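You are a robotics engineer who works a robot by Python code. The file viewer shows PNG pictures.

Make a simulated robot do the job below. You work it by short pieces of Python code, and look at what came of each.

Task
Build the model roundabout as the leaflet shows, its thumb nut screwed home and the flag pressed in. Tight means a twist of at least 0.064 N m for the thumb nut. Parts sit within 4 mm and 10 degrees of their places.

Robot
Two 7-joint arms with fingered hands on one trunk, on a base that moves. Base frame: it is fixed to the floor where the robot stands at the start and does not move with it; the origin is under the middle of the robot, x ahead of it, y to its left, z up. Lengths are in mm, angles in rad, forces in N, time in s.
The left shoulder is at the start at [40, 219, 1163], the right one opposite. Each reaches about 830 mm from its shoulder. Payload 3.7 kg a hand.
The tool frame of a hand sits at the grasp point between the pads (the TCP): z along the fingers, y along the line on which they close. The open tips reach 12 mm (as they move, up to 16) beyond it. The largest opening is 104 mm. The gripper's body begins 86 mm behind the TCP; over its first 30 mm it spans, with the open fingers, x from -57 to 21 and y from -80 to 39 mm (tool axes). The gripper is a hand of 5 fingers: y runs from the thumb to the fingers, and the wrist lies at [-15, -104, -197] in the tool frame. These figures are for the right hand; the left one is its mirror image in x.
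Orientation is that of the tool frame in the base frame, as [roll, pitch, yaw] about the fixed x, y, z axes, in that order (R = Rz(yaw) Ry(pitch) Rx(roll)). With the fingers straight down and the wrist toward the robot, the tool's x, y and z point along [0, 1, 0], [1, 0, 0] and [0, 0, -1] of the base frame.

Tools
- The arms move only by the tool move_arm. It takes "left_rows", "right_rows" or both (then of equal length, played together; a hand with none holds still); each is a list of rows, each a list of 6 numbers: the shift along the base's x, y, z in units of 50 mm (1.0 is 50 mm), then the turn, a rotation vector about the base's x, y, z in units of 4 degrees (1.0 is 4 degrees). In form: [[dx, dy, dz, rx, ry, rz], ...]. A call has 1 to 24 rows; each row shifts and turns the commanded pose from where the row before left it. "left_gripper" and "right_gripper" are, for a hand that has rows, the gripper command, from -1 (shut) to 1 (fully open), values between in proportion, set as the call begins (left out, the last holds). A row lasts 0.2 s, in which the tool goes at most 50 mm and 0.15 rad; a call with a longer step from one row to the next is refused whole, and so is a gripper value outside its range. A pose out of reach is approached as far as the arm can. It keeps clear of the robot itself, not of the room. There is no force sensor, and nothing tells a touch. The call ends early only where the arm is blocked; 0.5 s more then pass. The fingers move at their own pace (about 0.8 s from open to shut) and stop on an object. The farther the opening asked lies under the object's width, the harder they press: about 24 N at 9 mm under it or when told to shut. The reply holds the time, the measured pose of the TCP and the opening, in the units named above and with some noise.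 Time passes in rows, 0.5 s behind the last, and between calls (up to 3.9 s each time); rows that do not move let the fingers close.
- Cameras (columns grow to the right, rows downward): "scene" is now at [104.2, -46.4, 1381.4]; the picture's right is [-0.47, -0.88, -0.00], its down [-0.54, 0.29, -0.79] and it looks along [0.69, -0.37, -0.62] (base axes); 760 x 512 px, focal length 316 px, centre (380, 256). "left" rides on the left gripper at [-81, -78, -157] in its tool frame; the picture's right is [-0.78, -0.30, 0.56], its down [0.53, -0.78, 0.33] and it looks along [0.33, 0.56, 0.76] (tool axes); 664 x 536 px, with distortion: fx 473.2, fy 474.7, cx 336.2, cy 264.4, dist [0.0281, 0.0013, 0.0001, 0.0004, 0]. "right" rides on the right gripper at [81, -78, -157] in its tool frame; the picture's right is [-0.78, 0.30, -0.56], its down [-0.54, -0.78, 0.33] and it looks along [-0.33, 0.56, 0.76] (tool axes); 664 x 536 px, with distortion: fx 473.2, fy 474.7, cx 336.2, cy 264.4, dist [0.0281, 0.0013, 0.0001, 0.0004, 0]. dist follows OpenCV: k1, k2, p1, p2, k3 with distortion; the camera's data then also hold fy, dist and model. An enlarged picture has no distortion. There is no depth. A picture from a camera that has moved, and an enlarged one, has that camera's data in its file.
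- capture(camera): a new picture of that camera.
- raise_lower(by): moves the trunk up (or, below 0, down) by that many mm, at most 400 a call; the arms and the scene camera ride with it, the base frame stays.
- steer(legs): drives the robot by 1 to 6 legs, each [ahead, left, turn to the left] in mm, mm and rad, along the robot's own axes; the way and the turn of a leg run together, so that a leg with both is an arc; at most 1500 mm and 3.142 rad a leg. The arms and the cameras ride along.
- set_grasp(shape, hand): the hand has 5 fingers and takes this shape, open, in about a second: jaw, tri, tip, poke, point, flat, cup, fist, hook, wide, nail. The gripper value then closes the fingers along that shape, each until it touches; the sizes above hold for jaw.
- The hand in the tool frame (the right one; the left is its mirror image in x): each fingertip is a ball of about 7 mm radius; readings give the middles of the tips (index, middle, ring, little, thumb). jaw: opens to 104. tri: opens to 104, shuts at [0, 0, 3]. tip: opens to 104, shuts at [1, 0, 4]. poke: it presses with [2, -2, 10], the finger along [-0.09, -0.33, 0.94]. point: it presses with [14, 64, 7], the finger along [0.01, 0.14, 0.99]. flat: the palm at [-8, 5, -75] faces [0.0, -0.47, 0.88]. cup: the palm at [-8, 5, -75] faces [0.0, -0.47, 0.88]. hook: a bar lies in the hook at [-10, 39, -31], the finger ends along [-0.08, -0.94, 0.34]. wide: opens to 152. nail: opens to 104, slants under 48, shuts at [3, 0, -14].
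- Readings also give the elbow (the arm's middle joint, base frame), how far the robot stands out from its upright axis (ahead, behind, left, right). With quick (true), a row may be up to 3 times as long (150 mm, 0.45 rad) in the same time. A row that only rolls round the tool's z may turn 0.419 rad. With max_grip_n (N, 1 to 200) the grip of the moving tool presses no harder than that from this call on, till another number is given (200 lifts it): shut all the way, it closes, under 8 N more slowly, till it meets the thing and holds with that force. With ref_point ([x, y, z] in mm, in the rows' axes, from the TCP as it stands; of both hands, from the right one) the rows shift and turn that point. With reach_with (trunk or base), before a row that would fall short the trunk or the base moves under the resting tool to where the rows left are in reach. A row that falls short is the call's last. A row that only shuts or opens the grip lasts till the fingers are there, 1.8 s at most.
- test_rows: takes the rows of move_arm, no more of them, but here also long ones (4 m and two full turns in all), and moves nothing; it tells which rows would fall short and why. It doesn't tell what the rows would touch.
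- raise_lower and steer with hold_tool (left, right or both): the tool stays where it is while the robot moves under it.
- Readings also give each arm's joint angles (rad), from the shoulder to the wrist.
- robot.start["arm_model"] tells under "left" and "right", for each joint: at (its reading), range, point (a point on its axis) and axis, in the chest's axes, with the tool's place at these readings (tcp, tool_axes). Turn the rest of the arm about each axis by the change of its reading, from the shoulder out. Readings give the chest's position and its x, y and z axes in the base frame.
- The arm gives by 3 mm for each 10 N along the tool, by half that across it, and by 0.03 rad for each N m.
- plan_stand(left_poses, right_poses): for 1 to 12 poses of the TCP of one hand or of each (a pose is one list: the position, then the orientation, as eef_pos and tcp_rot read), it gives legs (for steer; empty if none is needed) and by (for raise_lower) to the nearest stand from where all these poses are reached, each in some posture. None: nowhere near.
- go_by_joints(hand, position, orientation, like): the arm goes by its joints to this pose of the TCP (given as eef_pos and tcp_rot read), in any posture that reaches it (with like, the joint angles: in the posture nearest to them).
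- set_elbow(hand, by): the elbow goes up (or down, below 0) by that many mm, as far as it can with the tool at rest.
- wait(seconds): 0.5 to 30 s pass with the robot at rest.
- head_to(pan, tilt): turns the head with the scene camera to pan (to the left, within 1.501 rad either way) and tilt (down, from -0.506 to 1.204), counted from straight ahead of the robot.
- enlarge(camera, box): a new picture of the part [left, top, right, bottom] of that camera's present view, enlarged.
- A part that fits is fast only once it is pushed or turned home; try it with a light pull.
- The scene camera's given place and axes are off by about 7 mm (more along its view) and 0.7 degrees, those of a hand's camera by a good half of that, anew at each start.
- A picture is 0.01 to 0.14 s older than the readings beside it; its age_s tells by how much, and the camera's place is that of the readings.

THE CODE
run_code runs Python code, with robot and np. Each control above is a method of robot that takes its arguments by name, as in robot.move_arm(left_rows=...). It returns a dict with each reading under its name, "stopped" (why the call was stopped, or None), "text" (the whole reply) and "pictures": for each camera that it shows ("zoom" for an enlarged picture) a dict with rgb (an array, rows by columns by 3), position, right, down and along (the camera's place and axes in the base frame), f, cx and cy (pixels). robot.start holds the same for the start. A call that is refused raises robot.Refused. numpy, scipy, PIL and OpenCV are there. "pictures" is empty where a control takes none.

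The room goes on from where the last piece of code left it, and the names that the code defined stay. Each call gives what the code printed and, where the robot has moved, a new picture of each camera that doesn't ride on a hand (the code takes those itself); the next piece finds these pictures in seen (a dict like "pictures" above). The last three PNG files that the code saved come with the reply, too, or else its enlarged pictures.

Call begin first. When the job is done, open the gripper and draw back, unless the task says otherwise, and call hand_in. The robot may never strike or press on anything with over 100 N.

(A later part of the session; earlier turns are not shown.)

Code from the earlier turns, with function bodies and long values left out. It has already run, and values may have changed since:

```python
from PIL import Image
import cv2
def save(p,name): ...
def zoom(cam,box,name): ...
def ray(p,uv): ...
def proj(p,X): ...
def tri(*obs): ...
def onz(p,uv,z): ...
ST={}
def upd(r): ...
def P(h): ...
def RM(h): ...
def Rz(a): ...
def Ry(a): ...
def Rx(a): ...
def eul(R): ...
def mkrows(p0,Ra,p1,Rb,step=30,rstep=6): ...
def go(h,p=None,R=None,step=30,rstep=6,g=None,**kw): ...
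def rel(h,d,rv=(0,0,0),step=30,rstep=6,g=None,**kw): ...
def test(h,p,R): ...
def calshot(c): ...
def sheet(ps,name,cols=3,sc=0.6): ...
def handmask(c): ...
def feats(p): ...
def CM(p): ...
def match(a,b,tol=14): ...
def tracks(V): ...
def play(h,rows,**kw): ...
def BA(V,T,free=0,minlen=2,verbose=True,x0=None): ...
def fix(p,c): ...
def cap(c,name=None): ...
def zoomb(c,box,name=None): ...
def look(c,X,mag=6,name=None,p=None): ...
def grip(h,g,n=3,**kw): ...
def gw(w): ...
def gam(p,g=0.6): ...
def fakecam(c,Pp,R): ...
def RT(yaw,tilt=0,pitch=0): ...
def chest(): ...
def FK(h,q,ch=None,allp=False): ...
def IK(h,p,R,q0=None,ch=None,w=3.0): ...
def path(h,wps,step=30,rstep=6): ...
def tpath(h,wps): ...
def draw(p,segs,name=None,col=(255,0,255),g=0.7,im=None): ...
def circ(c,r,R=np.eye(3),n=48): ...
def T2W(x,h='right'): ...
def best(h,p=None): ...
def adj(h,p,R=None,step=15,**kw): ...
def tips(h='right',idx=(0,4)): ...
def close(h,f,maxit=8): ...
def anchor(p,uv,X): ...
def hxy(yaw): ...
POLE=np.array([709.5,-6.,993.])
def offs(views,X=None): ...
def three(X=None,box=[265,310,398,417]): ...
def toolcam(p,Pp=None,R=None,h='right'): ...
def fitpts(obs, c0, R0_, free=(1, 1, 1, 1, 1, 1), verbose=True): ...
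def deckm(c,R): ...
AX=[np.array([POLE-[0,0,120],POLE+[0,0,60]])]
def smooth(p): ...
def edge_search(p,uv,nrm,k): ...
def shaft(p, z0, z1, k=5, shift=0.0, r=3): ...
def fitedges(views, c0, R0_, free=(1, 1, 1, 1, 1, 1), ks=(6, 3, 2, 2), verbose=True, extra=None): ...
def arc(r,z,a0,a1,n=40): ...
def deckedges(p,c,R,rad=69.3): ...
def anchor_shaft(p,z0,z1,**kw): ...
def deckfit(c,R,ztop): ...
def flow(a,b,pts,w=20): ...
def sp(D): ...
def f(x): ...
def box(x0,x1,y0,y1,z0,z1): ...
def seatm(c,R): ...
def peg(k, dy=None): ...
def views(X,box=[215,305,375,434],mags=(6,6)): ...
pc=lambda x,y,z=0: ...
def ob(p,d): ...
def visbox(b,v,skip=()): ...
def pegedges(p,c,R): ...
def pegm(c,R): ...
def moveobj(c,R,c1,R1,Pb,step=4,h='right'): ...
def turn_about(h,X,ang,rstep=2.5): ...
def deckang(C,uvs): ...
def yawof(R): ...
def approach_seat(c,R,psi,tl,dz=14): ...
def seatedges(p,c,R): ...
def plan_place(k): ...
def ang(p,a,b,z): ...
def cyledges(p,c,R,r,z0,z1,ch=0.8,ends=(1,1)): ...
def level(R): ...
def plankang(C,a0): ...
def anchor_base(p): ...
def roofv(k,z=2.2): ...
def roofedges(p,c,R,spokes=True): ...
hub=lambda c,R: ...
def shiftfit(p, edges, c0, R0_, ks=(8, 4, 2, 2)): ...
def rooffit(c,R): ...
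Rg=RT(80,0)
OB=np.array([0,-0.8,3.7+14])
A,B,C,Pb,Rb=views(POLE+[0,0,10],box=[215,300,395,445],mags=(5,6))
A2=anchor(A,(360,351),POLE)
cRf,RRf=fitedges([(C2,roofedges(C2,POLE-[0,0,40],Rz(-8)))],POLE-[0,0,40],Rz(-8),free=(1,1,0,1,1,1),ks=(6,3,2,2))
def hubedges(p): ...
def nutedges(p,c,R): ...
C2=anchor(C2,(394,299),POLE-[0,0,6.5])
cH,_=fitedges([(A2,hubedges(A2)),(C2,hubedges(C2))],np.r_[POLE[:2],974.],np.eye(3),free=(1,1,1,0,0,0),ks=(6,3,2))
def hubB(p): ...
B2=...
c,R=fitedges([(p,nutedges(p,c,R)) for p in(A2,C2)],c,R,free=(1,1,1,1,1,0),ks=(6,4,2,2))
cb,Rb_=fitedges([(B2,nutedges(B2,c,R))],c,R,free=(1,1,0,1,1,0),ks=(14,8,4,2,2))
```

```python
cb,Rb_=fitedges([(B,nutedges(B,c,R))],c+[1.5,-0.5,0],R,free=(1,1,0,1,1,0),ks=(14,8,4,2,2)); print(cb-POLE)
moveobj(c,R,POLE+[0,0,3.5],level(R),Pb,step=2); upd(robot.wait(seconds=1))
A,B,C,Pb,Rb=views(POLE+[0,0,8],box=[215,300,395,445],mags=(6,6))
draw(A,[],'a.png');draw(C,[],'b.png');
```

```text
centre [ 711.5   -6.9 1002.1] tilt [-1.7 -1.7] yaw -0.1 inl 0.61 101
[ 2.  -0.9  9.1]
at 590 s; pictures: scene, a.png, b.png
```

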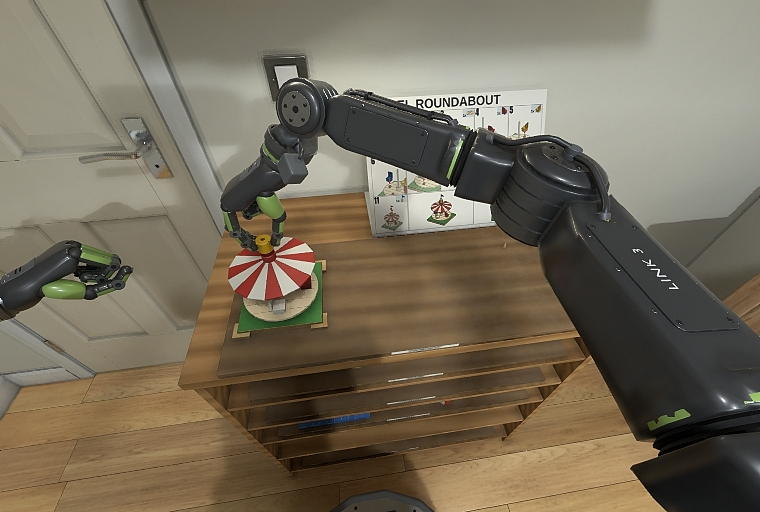

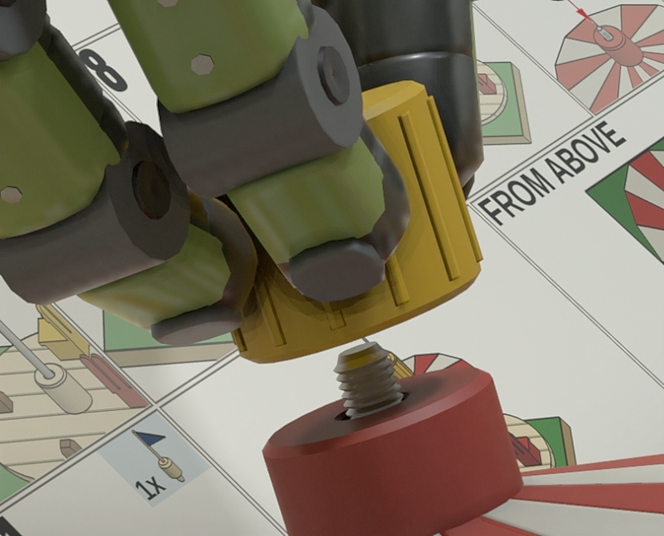

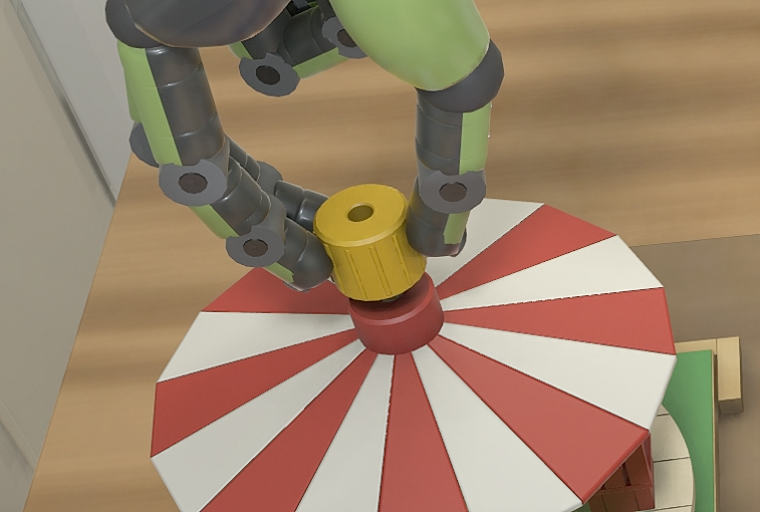

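```python
cRf2,RRf2=fitedges([(C2,roofedges(C2,cRf,RRf))],cRf,RRf,free=(1,1,0,0,0,1),ks=(4,2,2))
A2=anchor(A,(358,349),POLE); C2=shiftfit(C,roofedges(C,cRf2,RRf2),cRf2,RRf2,ks=(6,3,2))
c=POLE+[0,0,3.5]; R=np.eye(3)
c,R=fitedges([(p,nutedges(p,c,R)) for p in(A2,C2)],c,R,free=(1,1,1,1,1,0),ks=(10,6,4,2,2)); print(c-POLE)
for p,n in((A2,'a.png'),(C2,'b.png')): draw(p,[c+e@R.T for e in nutedges(p,c,R)]+[cH+e for e in hubedges(p)]+AX,n)
```

```text
centre [709.6  -5.7 953. ] tilt [ 0. -0.] yaw -1.3 inl 0.96 840
shift [-0.2 -0.6 -0.3] inl 0.84
centre [708.6  -6.6 996. ] tilt [0.4 2. ] yaw -0.0 inl 0.75 161
[-0.9 -0.6  3. ]
at 590 s; pictures: a.png, b.png
```

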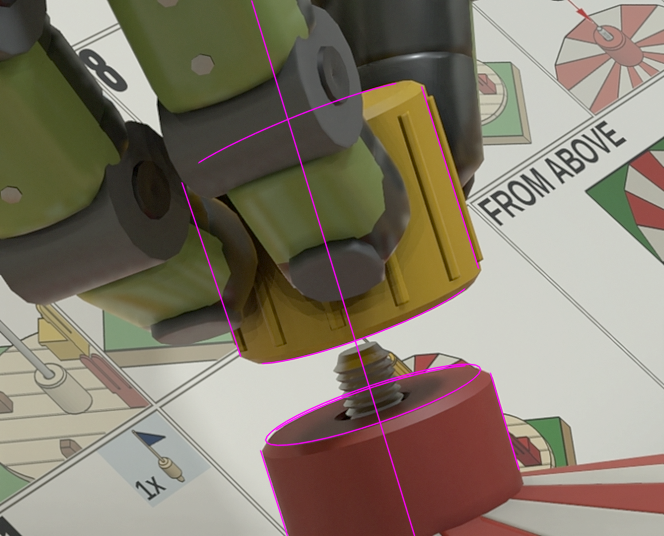

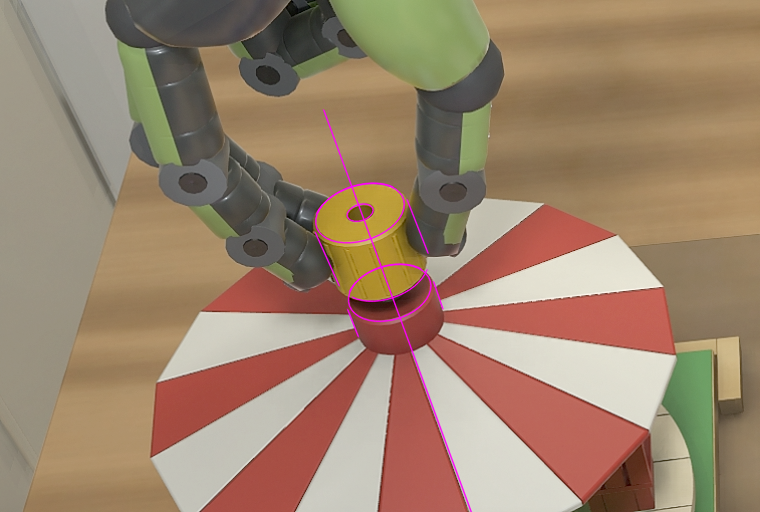

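```python
def crop(p,box,k):
    q={a:b for a,b in p.items() if a not in('sm','rgb')}; x0,y0,x1,y1=box
    q['rgb']=cv2.resize(p['rgb'][y0:y1,x0:x1],None,fx=k,fy=k,interpolation=cv2.INTER_CUBIC)
    q['f']=p['f']*k; q['cx']=(p['cx']-x0)*k; q['cy']=(p['cy']-y0)*k
    if 'fy' in p: q['fy']=p['fy']*k
    return q
Cc=crop(C2,[290,170,470,370],3.5)
i1=draw(Cc,[c+e@R.T for e in nutedges(Cc,c,R)]+[cH+e for e in hubedges(Cc)]+AX); i0=gam(Cc,0.7)
Image.fromarray(np.hstack([i0,i1])).save('a.png')
draw(B,[],'b.png');
```

```text
at 590 s; pictures: a.png, b.png
```

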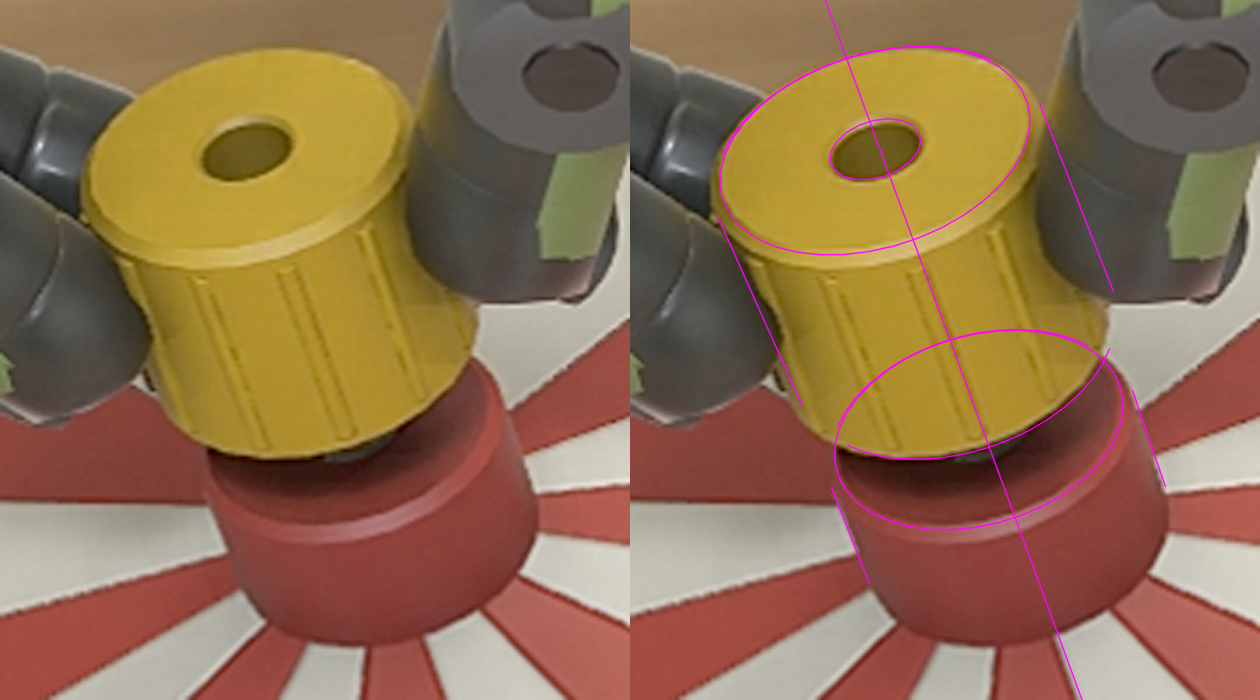

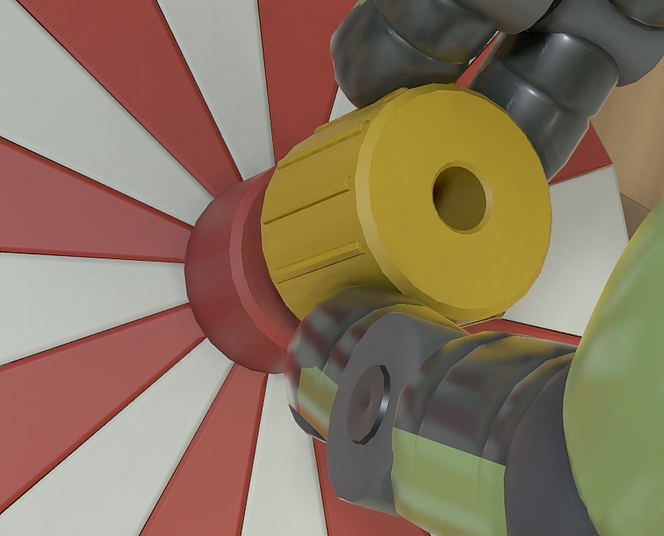

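```python
rel('right',[1.1,-0.1,-1],step=1); upd(robot.wait(seconds=0.5))
ims=[]
LB=None
def lz():
    global LB
    if LB is None:
        u,v=proj(cap('left'),POLE+[0,0,2]); LB=[round(u-55),round(v-45),round(u+56),round(v+45)]
    return zoomb('left',LB)
ims.append(lz())
for i in range(3):
    rel('right',[0,0,-1.5],step=1); upd(robot.wait(seconds=0.5)); ims.append(lz()); print(best('right')[0],ST['right_fingertips'][0],ST['right_fingertips'][4])
sheet([gam(i) for i in ims],'a.png',2,0.9)
```

```text
[ 711.8   -4.5 1011.7] [8.4, 14.3, 4.0] [0.1, -17.6, 2.2]
[ 712.    -3.8 1010.1] [8.4, 14.3, 4.0] [0.1, -17.6, 2.2]
[ 712.    -3.6 1009.8] [8.4, 14.3, 4.0] [0.1, -17.6, 2.2]
at 595 s; pictures: scene, a.png
```

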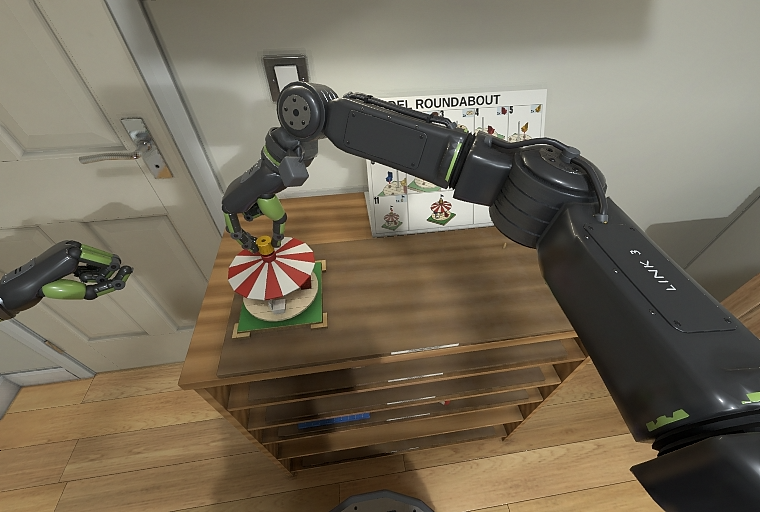

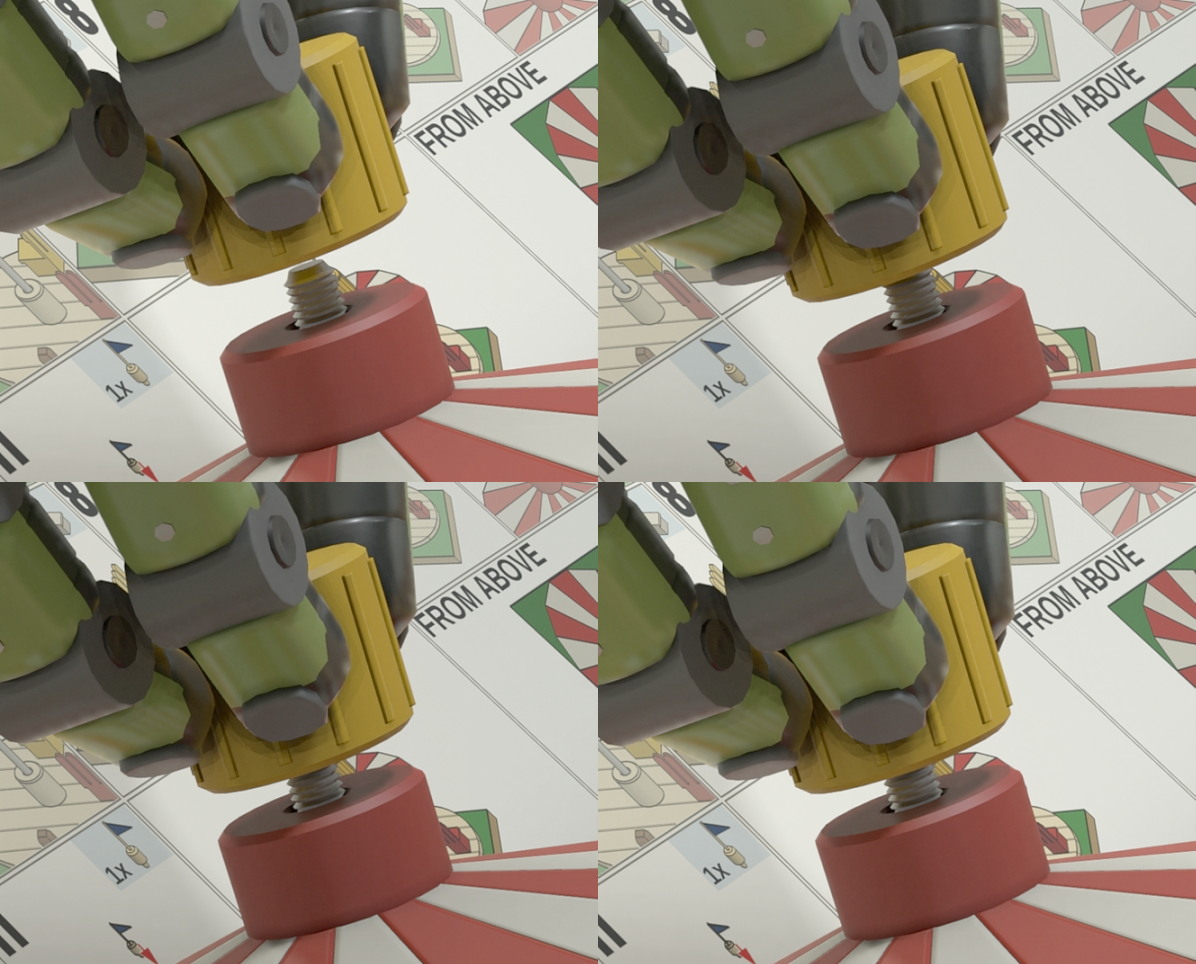

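```python
NB=np.array([0,-0.5,10.])
def twist(ang,dz=0,rstep=5):
    return rel('right',[0,0,dz],rv=[0,0,ang],rstep=rstep,ref_point=list(RM('right')@NB))
rel('right',[0,0,0.7],step=1)
ims=[lz()];bs=[]
for i in range(3):
    twist(-40,-0.15); upd(robot.wait(seconds=0.5)); ims.append(lz()); bs.append(zoomb('right',[215,300,395,445]))
    print(best('right')[0],ST['right_fingertips'][0],ST['right_fingertips'][1],ST['right_fingertips'][4])
sheet([gam(i) for i in ims],'a.png',2,0.9); sheet([gam(i) for i in bs],'b.png',3,0.6)
```

```text
[ 711.7   -4.6 1009.2] [8.4, 14.3, 4.0] [-9.2, 14.0, 3.6] [-0.3, -17.8, 2.6]
[ 712.4   -4.6 1009.6] [8.5, 15.0, 4.4] [-8.7, 14.8, 3.9] [-0.3, -17.8, 2.6]
[ 711.4   -4.8 1009.6] [9.1, 15.2, 4.0] [-8.1, 14.4, 3.5] [0.5, -18.2, 1.8]
at 603 s; pictures: scene, a.png, b.png
```

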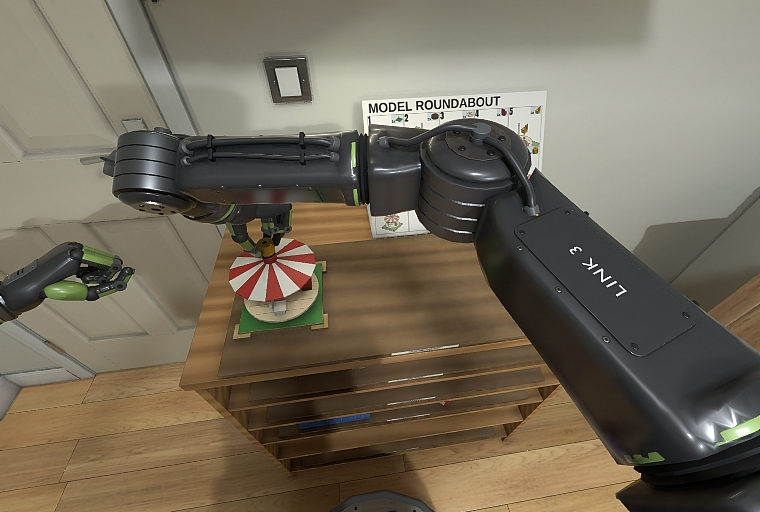

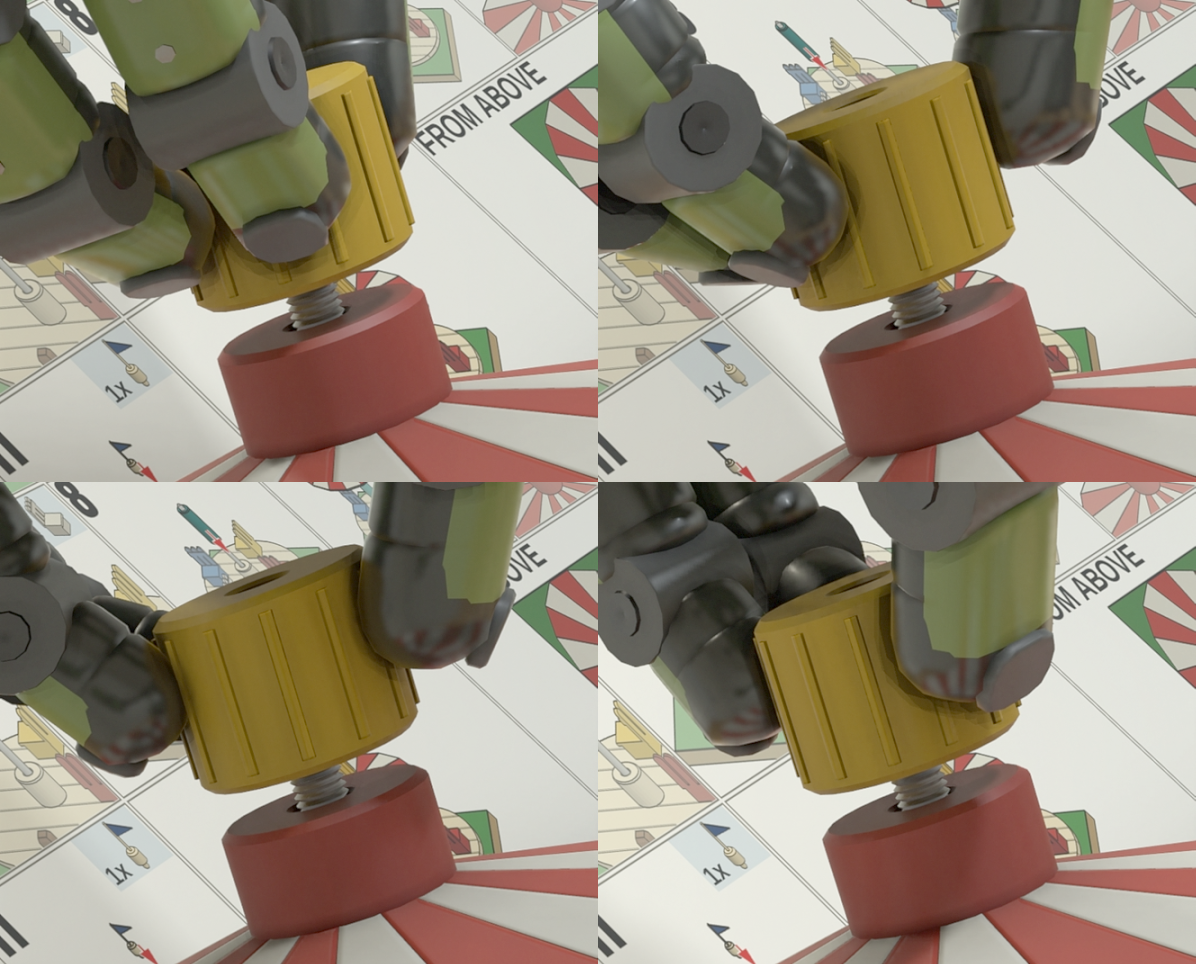

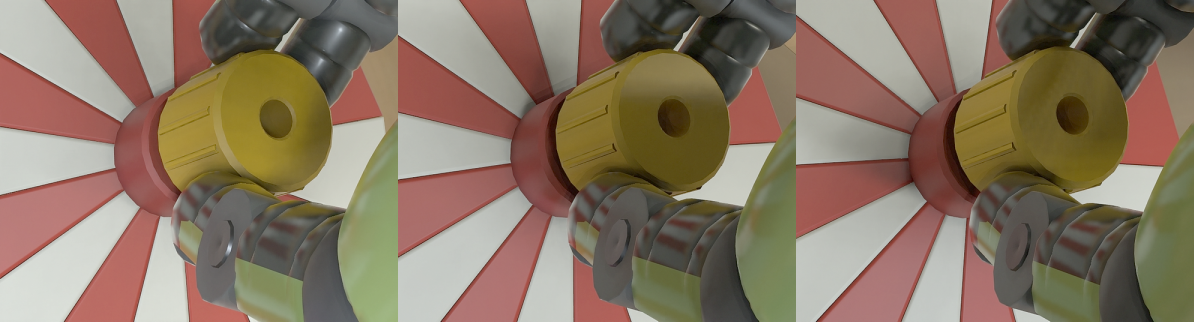

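```python
def gapfit(p,z0=992.3,verbose=False,name=None):
    v=p['position']-POLE; az=np.degrees(np.arctan2(v[1],v[0]))
    eh=cyledges(p,np.r_[POLE[:2],974.],np.eye(3),12,0,12.8,ends=(0,0))+[arc(11.2,12.8,az-70,az+70,20),arc(12,12,az-70,az+70,20)]
    import io,contextlib
    with contextlib.redirect_stdout(io.StringIO()):
        q=anchor(p,proj(p,POLE)+GSH,POLE)
        q=shiftfit(q,eh,cH,np.eye(3),ks=(12,6,3,2))
    c=np.r_[POLE[:2],z0]; en=[arc(11.6,0,az-80,az+80,30)]+cyledges(q,c,np.eye(3),12.4,0,8,ends=(0,0))
    with contextlib.redirect_stdout(io.StringIO()):
        q2=shiftfit(q,en,c,np.eye(3),ks=(10,5,3,2))
    d=q['position']-q2['position']; vv=v/np.linalg.norm(v); d=d-vv*(d[:2]@vv[:2])/(vv[:2]@vv[:2])
    if name: draw(q,[cH+e for e in eh]+[c+d+e for e in en],name)
    lat=d@np.array([vv[1],-vv[0],0])/np.linalg.norm(vv[:2])
    return round(z0+d[2]-(cH[2]+12.8),2),round(lat,2),np.round(proj(q,POLE),1).tolist()
GSH=np.array([340,298])-proj(ims[0],POLE); print(GSH)
for i,p in enumerate(ims):
    GSH=np.array([340,298])-proj(p,POLE); print(gapfit(p,name='a.png' if i==3 else None))
```

```text
[ 3.3 13.6]
(np.float64(5.63), np.float64(0.19), [338.2, 298.5])
(np.float64(5.54), np.float64(-0.06), [342.2, 296.4])
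(np.float64(5.42), np.float64(0.14), [342.7, 296.7])
(np.float64(5.35), np.float64(0.19), [346.0, 296.7])
at 603 s; pictures: a.png
```

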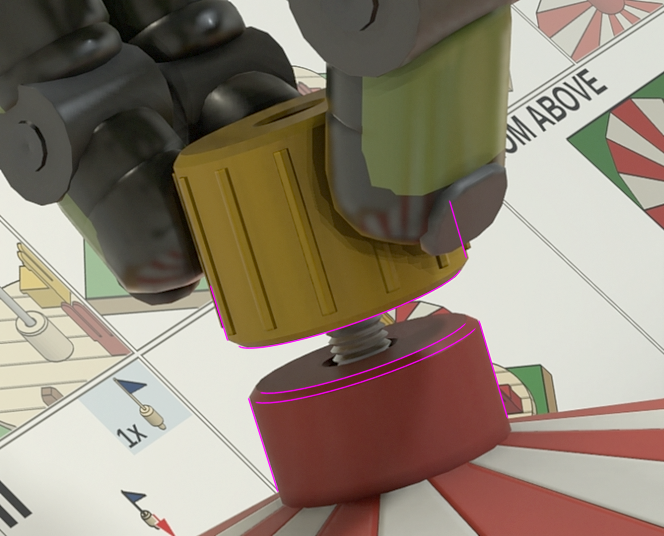

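```python
def gap(name=None,z0=None):
    global GSH,ZN
    p=lz(); GSH=np.array([342,297])-proj(p,POLE); g=gapfit(p,z0=ZN,name=name); ZN=cH[2]+12.8+g[0]; return float(g[0]),float(g[1]),g[2],p
ZN=992.
rel('right',[0,0,0.8],step=1)
print(grip('right',gw(31),max_grip_n=200)); upd(robot.wait(seconds=0.5))
g=gap('a.png'); print(g[:3]); zoomb('right',[215,300,395,445],'b.png');
```

```text
31.5
(5.32, 0.28, [346.1, 295.2])
at 606 s; pictures: scene, a.png, b.png
```

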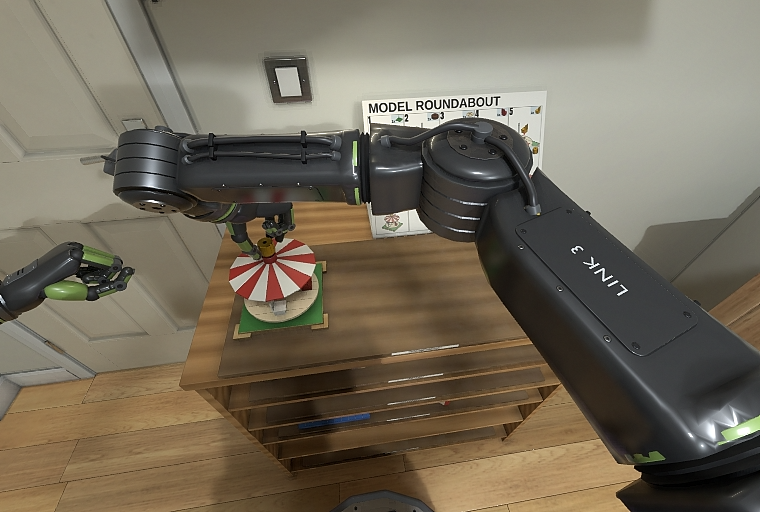

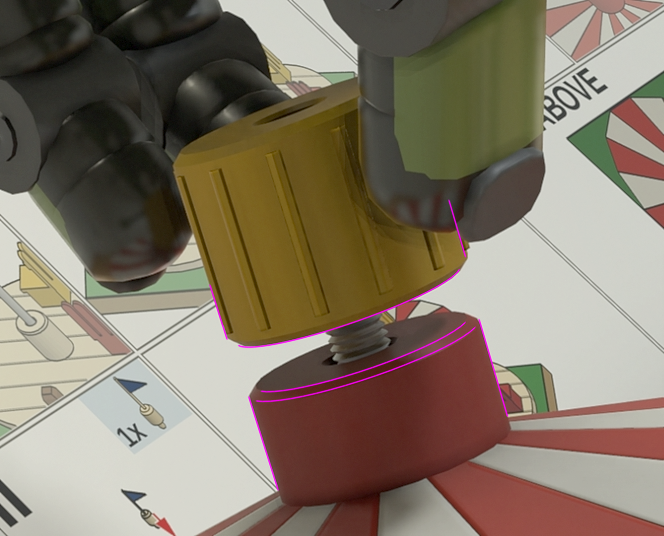

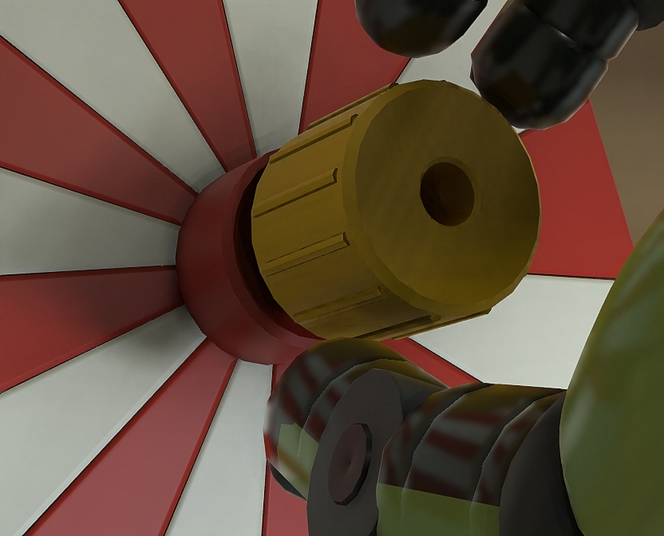

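```python
import io,contextlib
def quiet(f,*a,**k):
    with contextlib.redirect_stdout(io.StringIO()): return f(*a,**k)
NBX=[215,300,395,445]
o,dd=ray(toolcam(B),(461,196)); NREF=o+dd*(-4.3-o[2])/dd[2]; print('nut top in tool',NREF)
def nutoff():
    p=toolcam(zoomb('right',NBX)); e=[arc(11.6,0,0,360,40),arc(3.4,0,0,360,20)]
    q=quiet(shiftfit,p,e,NREF,np.eye(3),ks=(22,12,5,2)); uv=proj(q,NREF)
    o,dd=ray(p,uv); X=o+dd*(-4.3-o[2])/dd[2]; return X-NREF,p
print('offset at end of stroke',nutoff()[0])
grip('right',gw(33))
twist(135,0,rstep=8); upd(robot.wait(seconds=0.5))
off,p=nutoff(); print('offset at start',off,ST['right_joint angles']); draw(p,[circ(NREF,3.4),circ(NREF+off,11.6)],'a.png'); print(gap('b.png')[:3])
```

```text
nut top in tool [-0.5 -1.4 -4.3]
offset at end of stroke [ 1.4 -0.1  0. ]
offset at start [0.6 0.  0. ] [1.539, 0.002, -1.304, 0.934, 1.908, -1.36, -0.885]
(5.31, 0.01, [347.3, 295.2])
at 611 s; pictures: scene, a.png, b.png
```

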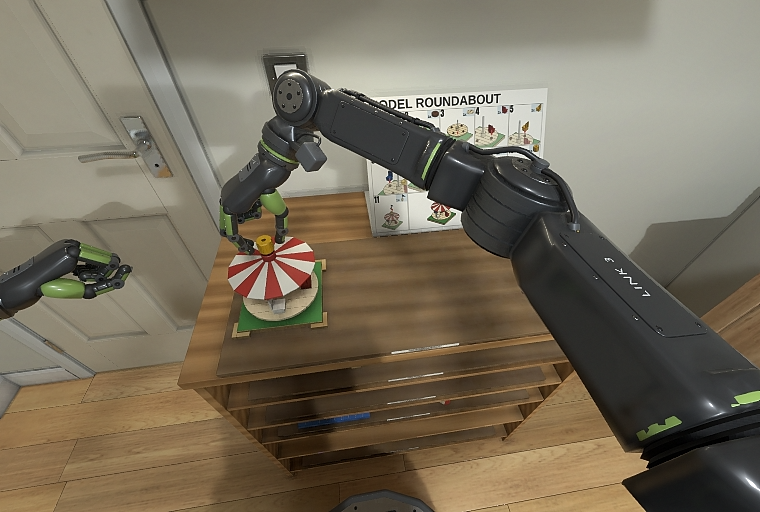

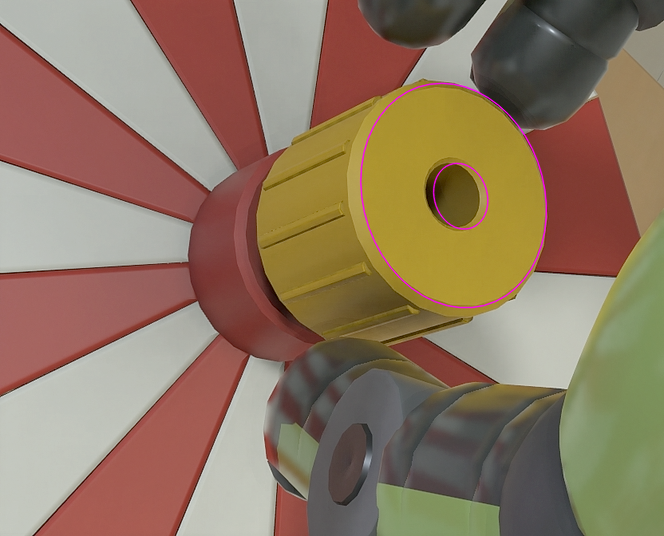

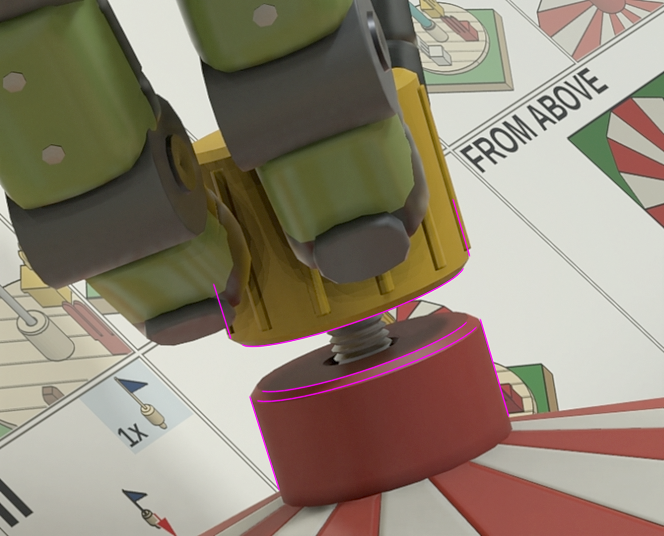

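```python
CORR=1.4*hxy(-40)[0]-0.6*hxy(95)[0]
def twist(ang,d=(0,0,0),rstep=6):
    return rel('right',d,rv=[0,0,ang],rstep=rstep,ref_point=list(RM('right')@NB))
LOG=[]
def stroke(force=6,ang=135):
    global CORR
    off,_=nutoff(); w=RM('right')@off; w[2]=0
    if np.linalg.norm(w)>4: print('big offset',w); return None
    rel('right',w*0.8,step=2)
    quiet(close,'right',force)
    b0=zoomb('right',NBX); g0=gap()
    twist(-ang,CORR*ang/135+[0,0,-ang/360]); upd(robot.wait(seconds=0.5))
    b1=zoomb('right',NBX); g1=gap(); tp=[ST['right_fingertips'][i] for i in(0,1,4)]
    grip('right',gw(33),max_grip_n=200)
    off2,_=nutoff(); w2=RM('right')@off2; w2[2]=0; g2=gap()
    twist(ang,-CORR*ang/135,rstep=8); upd(robot.wait(seconds=0.5))
    if np.linalg.norm(w2)<3: CORR=CORR+0.6*w2
    print('start off',off[:2],'gap',g0[0],g1[0],g2[0],'pole px',g0[2],g1[2],g2[2],'end off',off2[:2],'tips',tp)
    LOG.append((b0,b1,g0,g1,g2)); return g0[0],g2[0]
for i in range(3):
    r_=stroke()
    if r_ is None or r_[0]-r_[1]<0.2: break
sheet([gam(LOG[-1][0]),gam(LOG[-1][1]),gam(LOG[-1][3][3])],'a.png',3,0.7)
```

```text
start off [0.6 0. ] gap 5.41 4.99 5.1 pole px [346.3, 296.0] [339.3, 295.3] [342.1, 296.2] end off [ 0.6 -1.1] tips [[9.6, 13.7, 3.8], [-9.3, 14.2, 4.4], [0.6, -19.1, 2.7]]
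start off [0.  0.5] gap 4.97 4.63 4.58 pole px [342.3, 296.2] [330.2, 297.3] [338.7, 296.9] end off [-0.1 -0.2] tips [[8.1, 16.1, 4.4], [-8.1, 16.4, 3.9], [0.6, -16.9, 2.7]]
start off [-0.4 -0.5] gap 4.59 4.23 4.2 pole px [340.5, 297.1] [337.6, 298.7] [338.8, 297.7] end off [0.5 0.7] tips [[9.2, 14.5, 4.7], [-9.5, 16.1, 4.3], [0.0, -17.1, 4.1]]
at 654 s; pictures: scene, a.png
```

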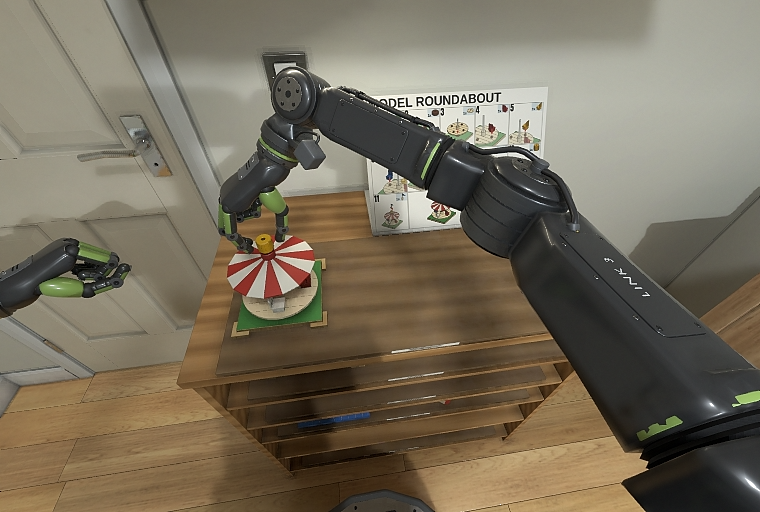

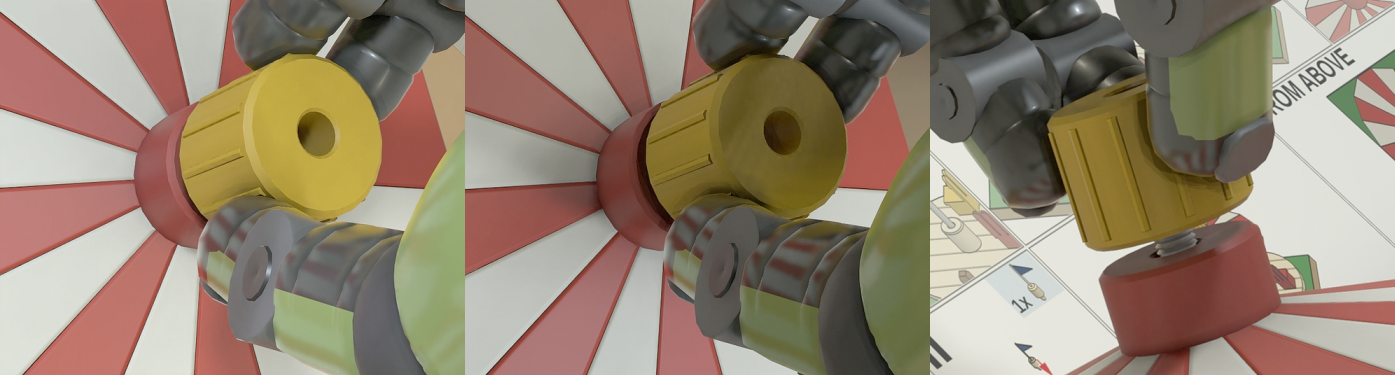

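```python
import inspect
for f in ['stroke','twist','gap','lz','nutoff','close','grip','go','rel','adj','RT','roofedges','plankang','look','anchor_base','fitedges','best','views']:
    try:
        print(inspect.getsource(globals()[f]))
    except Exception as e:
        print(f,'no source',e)
print(LOG, CORR, NBX)
print(P('right'), ST.get('time'))
```

```text
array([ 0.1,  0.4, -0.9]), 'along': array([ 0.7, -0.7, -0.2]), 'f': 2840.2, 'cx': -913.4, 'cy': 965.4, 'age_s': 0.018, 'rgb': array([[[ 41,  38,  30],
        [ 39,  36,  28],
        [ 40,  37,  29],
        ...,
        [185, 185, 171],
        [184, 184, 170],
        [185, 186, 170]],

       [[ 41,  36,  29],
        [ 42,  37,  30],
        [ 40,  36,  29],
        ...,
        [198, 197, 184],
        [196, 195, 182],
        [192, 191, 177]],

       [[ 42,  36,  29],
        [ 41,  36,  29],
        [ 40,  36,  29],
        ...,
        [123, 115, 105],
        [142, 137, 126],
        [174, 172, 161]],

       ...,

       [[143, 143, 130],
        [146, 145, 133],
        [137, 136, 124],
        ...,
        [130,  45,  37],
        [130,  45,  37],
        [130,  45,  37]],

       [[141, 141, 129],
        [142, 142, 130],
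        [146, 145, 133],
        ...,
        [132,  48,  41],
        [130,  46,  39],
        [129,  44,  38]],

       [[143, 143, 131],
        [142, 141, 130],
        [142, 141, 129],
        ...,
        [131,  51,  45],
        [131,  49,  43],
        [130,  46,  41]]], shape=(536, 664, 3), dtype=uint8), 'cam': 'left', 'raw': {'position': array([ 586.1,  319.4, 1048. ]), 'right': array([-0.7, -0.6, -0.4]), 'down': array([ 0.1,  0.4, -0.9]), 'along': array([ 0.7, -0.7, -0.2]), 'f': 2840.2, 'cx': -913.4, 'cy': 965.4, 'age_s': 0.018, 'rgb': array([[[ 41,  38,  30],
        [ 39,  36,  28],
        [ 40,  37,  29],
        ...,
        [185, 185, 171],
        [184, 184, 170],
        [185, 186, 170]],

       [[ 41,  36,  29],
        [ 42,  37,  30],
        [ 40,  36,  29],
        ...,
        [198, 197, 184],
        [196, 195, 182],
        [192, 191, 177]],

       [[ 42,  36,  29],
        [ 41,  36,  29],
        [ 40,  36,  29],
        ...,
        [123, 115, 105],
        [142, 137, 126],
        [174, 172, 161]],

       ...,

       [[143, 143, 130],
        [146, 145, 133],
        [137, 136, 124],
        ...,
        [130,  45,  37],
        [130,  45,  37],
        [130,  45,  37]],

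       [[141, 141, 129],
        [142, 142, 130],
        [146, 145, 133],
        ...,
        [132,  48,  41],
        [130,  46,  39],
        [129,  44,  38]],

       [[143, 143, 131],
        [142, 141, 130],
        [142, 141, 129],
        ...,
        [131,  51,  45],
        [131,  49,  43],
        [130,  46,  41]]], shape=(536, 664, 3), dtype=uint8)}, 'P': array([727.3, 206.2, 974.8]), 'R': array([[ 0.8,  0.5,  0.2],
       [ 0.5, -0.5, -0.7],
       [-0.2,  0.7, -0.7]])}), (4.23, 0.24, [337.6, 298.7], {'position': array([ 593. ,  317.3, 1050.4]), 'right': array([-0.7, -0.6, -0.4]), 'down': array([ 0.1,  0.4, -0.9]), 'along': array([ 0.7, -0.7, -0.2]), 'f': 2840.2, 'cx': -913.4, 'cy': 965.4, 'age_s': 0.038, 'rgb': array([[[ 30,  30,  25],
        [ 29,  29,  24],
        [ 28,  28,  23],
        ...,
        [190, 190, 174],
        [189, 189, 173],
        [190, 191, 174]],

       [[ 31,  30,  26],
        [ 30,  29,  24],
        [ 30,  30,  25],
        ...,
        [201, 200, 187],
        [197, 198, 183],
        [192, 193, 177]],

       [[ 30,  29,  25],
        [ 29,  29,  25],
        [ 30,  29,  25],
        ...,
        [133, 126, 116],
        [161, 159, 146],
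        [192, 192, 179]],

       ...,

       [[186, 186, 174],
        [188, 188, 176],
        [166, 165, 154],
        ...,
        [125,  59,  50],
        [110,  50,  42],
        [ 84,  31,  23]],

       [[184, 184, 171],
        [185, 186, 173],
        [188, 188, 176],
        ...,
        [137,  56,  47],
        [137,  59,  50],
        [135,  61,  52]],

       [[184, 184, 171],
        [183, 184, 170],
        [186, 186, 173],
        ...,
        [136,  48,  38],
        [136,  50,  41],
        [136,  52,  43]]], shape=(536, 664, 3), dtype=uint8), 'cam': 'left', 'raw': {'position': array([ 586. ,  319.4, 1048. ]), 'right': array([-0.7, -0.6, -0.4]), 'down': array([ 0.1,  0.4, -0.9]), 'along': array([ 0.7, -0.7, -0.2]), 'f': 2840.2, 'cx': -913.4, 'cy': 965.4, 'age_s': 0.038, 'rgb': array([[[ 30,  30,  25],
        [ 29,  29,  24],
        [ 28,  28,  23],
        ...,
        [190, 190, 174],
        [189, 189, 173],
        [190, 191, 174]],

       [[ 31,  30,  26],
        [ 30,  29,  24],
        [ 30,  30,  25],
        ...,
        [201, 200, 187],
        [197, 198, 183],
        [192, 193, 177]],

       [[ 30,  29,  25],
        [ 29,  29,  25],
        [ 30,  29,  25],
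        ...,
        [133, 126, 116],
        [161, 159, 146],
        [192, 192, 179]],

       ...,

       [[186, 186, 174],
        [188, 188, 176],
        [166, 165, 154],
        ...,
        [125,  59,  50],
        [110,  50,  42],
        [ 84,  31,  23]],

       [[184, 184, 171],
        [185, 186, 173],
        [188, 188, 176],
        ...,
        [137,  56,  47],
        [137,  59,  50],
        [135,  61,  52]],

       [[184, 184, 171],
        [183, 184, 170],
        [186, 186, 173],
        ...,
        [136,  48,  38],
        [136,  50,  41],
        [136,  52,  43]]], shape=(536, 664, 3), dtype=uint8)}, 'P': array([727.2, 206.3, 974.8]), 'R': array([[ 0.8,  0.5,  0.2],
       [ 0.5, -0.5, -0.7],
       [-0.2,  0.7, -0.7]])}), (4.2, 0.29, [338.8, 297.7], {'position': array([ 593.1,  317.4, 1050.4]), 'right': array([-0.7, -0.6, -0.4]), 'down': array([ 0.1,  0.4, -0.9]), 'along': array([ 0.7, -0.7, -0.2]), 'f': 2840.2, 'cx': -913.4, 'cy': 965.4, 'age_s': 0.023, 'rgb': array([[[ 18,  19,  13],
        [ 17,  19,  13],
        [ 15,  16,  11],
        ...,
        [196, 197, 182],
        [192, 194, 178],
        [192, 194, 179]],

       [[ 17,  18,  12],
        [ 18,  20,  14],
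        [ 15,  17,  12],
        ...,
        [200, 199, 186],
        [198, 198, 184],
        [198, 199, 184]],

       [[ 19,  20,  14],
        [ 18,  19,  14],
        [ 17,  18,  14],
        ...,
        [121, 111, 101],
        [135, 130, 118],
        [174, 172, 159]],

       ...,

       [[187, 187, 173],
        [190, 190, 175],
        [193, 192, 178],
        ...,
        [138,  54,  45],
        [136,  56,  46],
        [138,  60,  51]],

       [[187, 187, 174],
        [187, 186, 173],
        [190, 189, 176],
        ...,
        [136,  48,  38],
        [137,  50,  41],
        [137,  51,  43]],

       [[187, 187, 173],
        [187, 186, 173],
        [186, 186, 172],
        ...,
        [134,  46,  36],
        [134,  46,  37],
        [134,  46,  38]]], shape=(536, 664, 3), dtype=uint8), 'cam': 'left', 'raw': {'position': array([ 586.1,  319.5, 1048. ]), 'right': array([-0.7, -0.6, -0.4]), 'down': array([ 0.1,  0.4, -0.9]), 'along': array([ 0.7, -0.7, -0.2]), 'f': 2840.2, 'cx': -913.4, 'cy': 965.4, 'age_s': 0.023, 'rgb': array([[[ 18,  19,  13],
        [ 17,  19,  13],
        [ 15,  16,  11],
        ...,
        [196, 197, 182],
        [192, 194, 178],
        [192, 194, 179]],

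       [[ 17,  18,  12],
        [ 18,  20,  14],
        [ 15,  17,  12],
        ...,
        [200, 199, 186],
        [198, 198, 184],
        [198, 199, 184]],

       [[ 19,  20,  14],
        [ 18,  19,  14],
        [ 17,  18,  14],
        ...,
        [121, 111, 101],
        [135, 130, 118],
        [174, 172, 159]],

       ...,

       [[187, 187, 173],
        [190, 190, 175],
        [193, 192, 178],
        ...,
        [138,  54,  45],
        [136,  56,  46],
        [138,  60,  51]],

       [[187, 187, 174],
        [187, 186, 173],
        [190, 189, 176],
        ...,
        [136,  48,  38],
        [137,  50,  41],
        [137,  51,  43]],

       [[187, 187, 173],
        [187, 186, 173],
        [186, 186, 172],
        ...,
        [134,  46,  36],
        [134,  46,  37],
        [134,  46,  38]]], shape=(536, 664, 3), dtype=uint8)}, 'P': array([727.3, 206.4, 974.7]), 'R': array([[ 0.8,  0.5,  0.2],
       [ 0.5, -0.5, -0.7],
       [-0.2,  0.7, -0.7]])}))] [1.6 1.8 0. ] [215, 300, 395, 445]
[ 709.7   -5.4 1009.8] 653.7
at 654 s; pictures: none, as the robot has not moved
```

```python
import inspect
for i in range(4):
    r=stroke()
    if r is None or r[0]-r[1]<0.15: print('stop',r); break
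l=LOG[-1]
sheet([l[0],l[1],l[2][3],l[4][3]],'s.png',cols=2,sc=0.8)
```

```text
start off [-0.2 -0.8] gap 4.23 3.86 3.88 pole px [337.7, 298.5] [339.7, 296.0] [341.4, 294.8] end off [ 0.1 -0.4] tips [[8.2, 14.3, 4.0], [-9.2, 14.9, 4.6], [-0.9, -17.4, 2.9]]
start off [ 0.5 -0.2] gap 4.02 3.56 3.52 pole px [341.9, 295.7] [334.3, 297.5] [339.8, 296.0] end off [-0.4 -0.2] tips [[8.8, 14.9, 4.1], [-9.5, 15.1, 3.7], [0.5, -17.4, 2.7]]
start off [ 0.1 -1. ] gap 3.67 4.28 4.01 pole px [340.3, 294.4] [324.8, 298.5] [339.3, 293.9] end off [-0.1 -1.5] tips [[8.0, 16.3, 2.6], [-9.0, 15.4, 3.5], [-0.9, -16.9, 2.5]]
stop (3.67, 4.01)
at 696 s; pictures: scene, s.png
```

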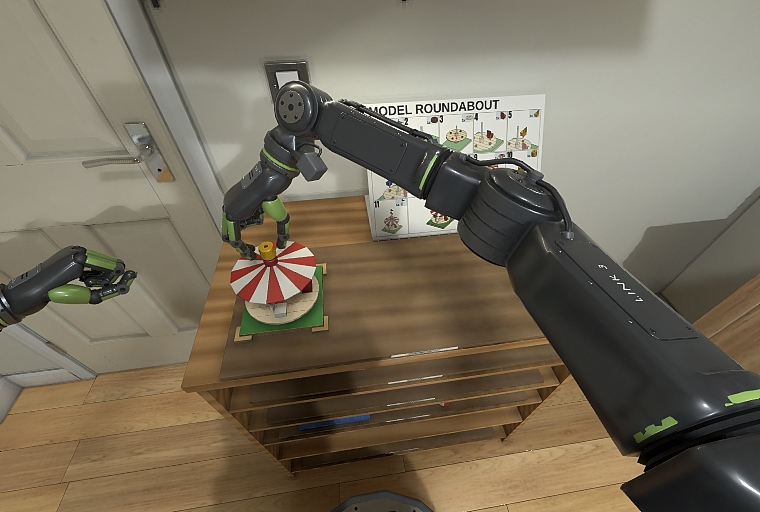

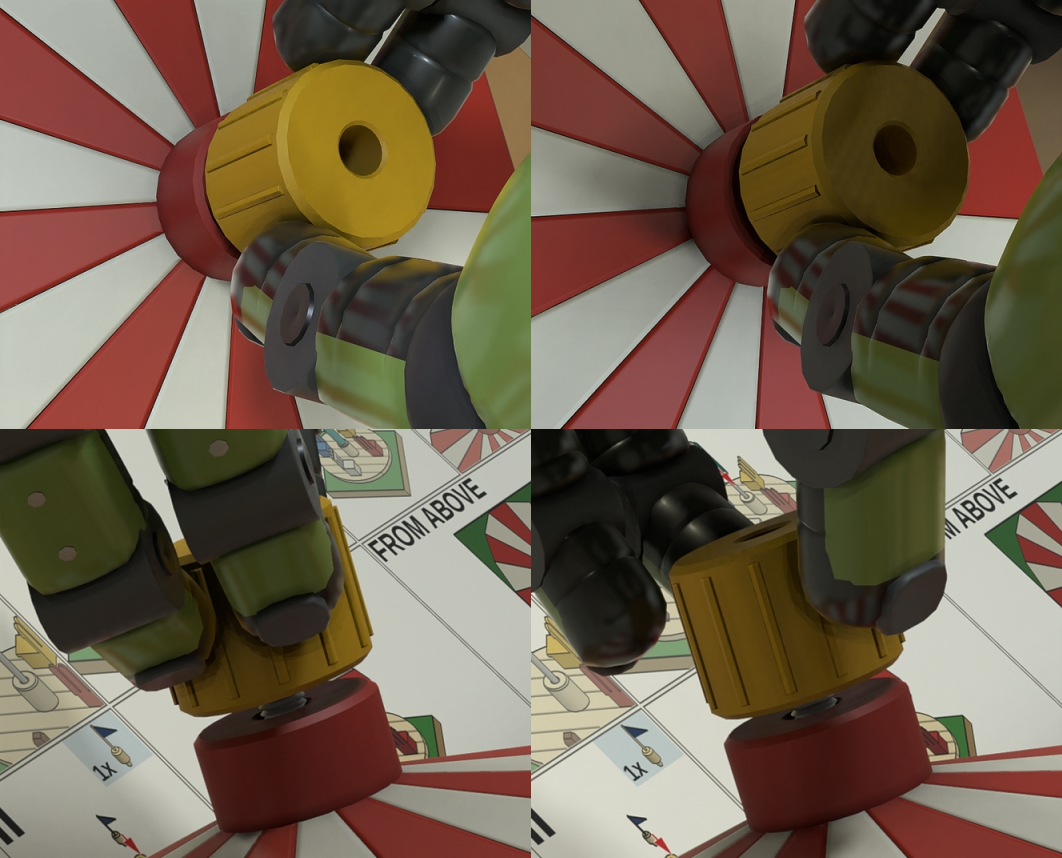

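```python
g=gap('g.png'); print(g[:3])
sheet([LOG[-3][2][3],LOG[-3][4][3],LOG[-2][2][3],LOG[-2][4][3],LOG[-1][2][3],LOG[-1][3][3],LOG[-1][4][3],g[3]],'s.png',cols=4,sc=0.6)
print(P('right'),CORR)
```

```text
(3.89, -0.39, [339.2, 293.3])
[ 712.    -3.7 1010.1] [0.6 2.4 0. ]
at 696 s; pictures: g.png, s.png
```

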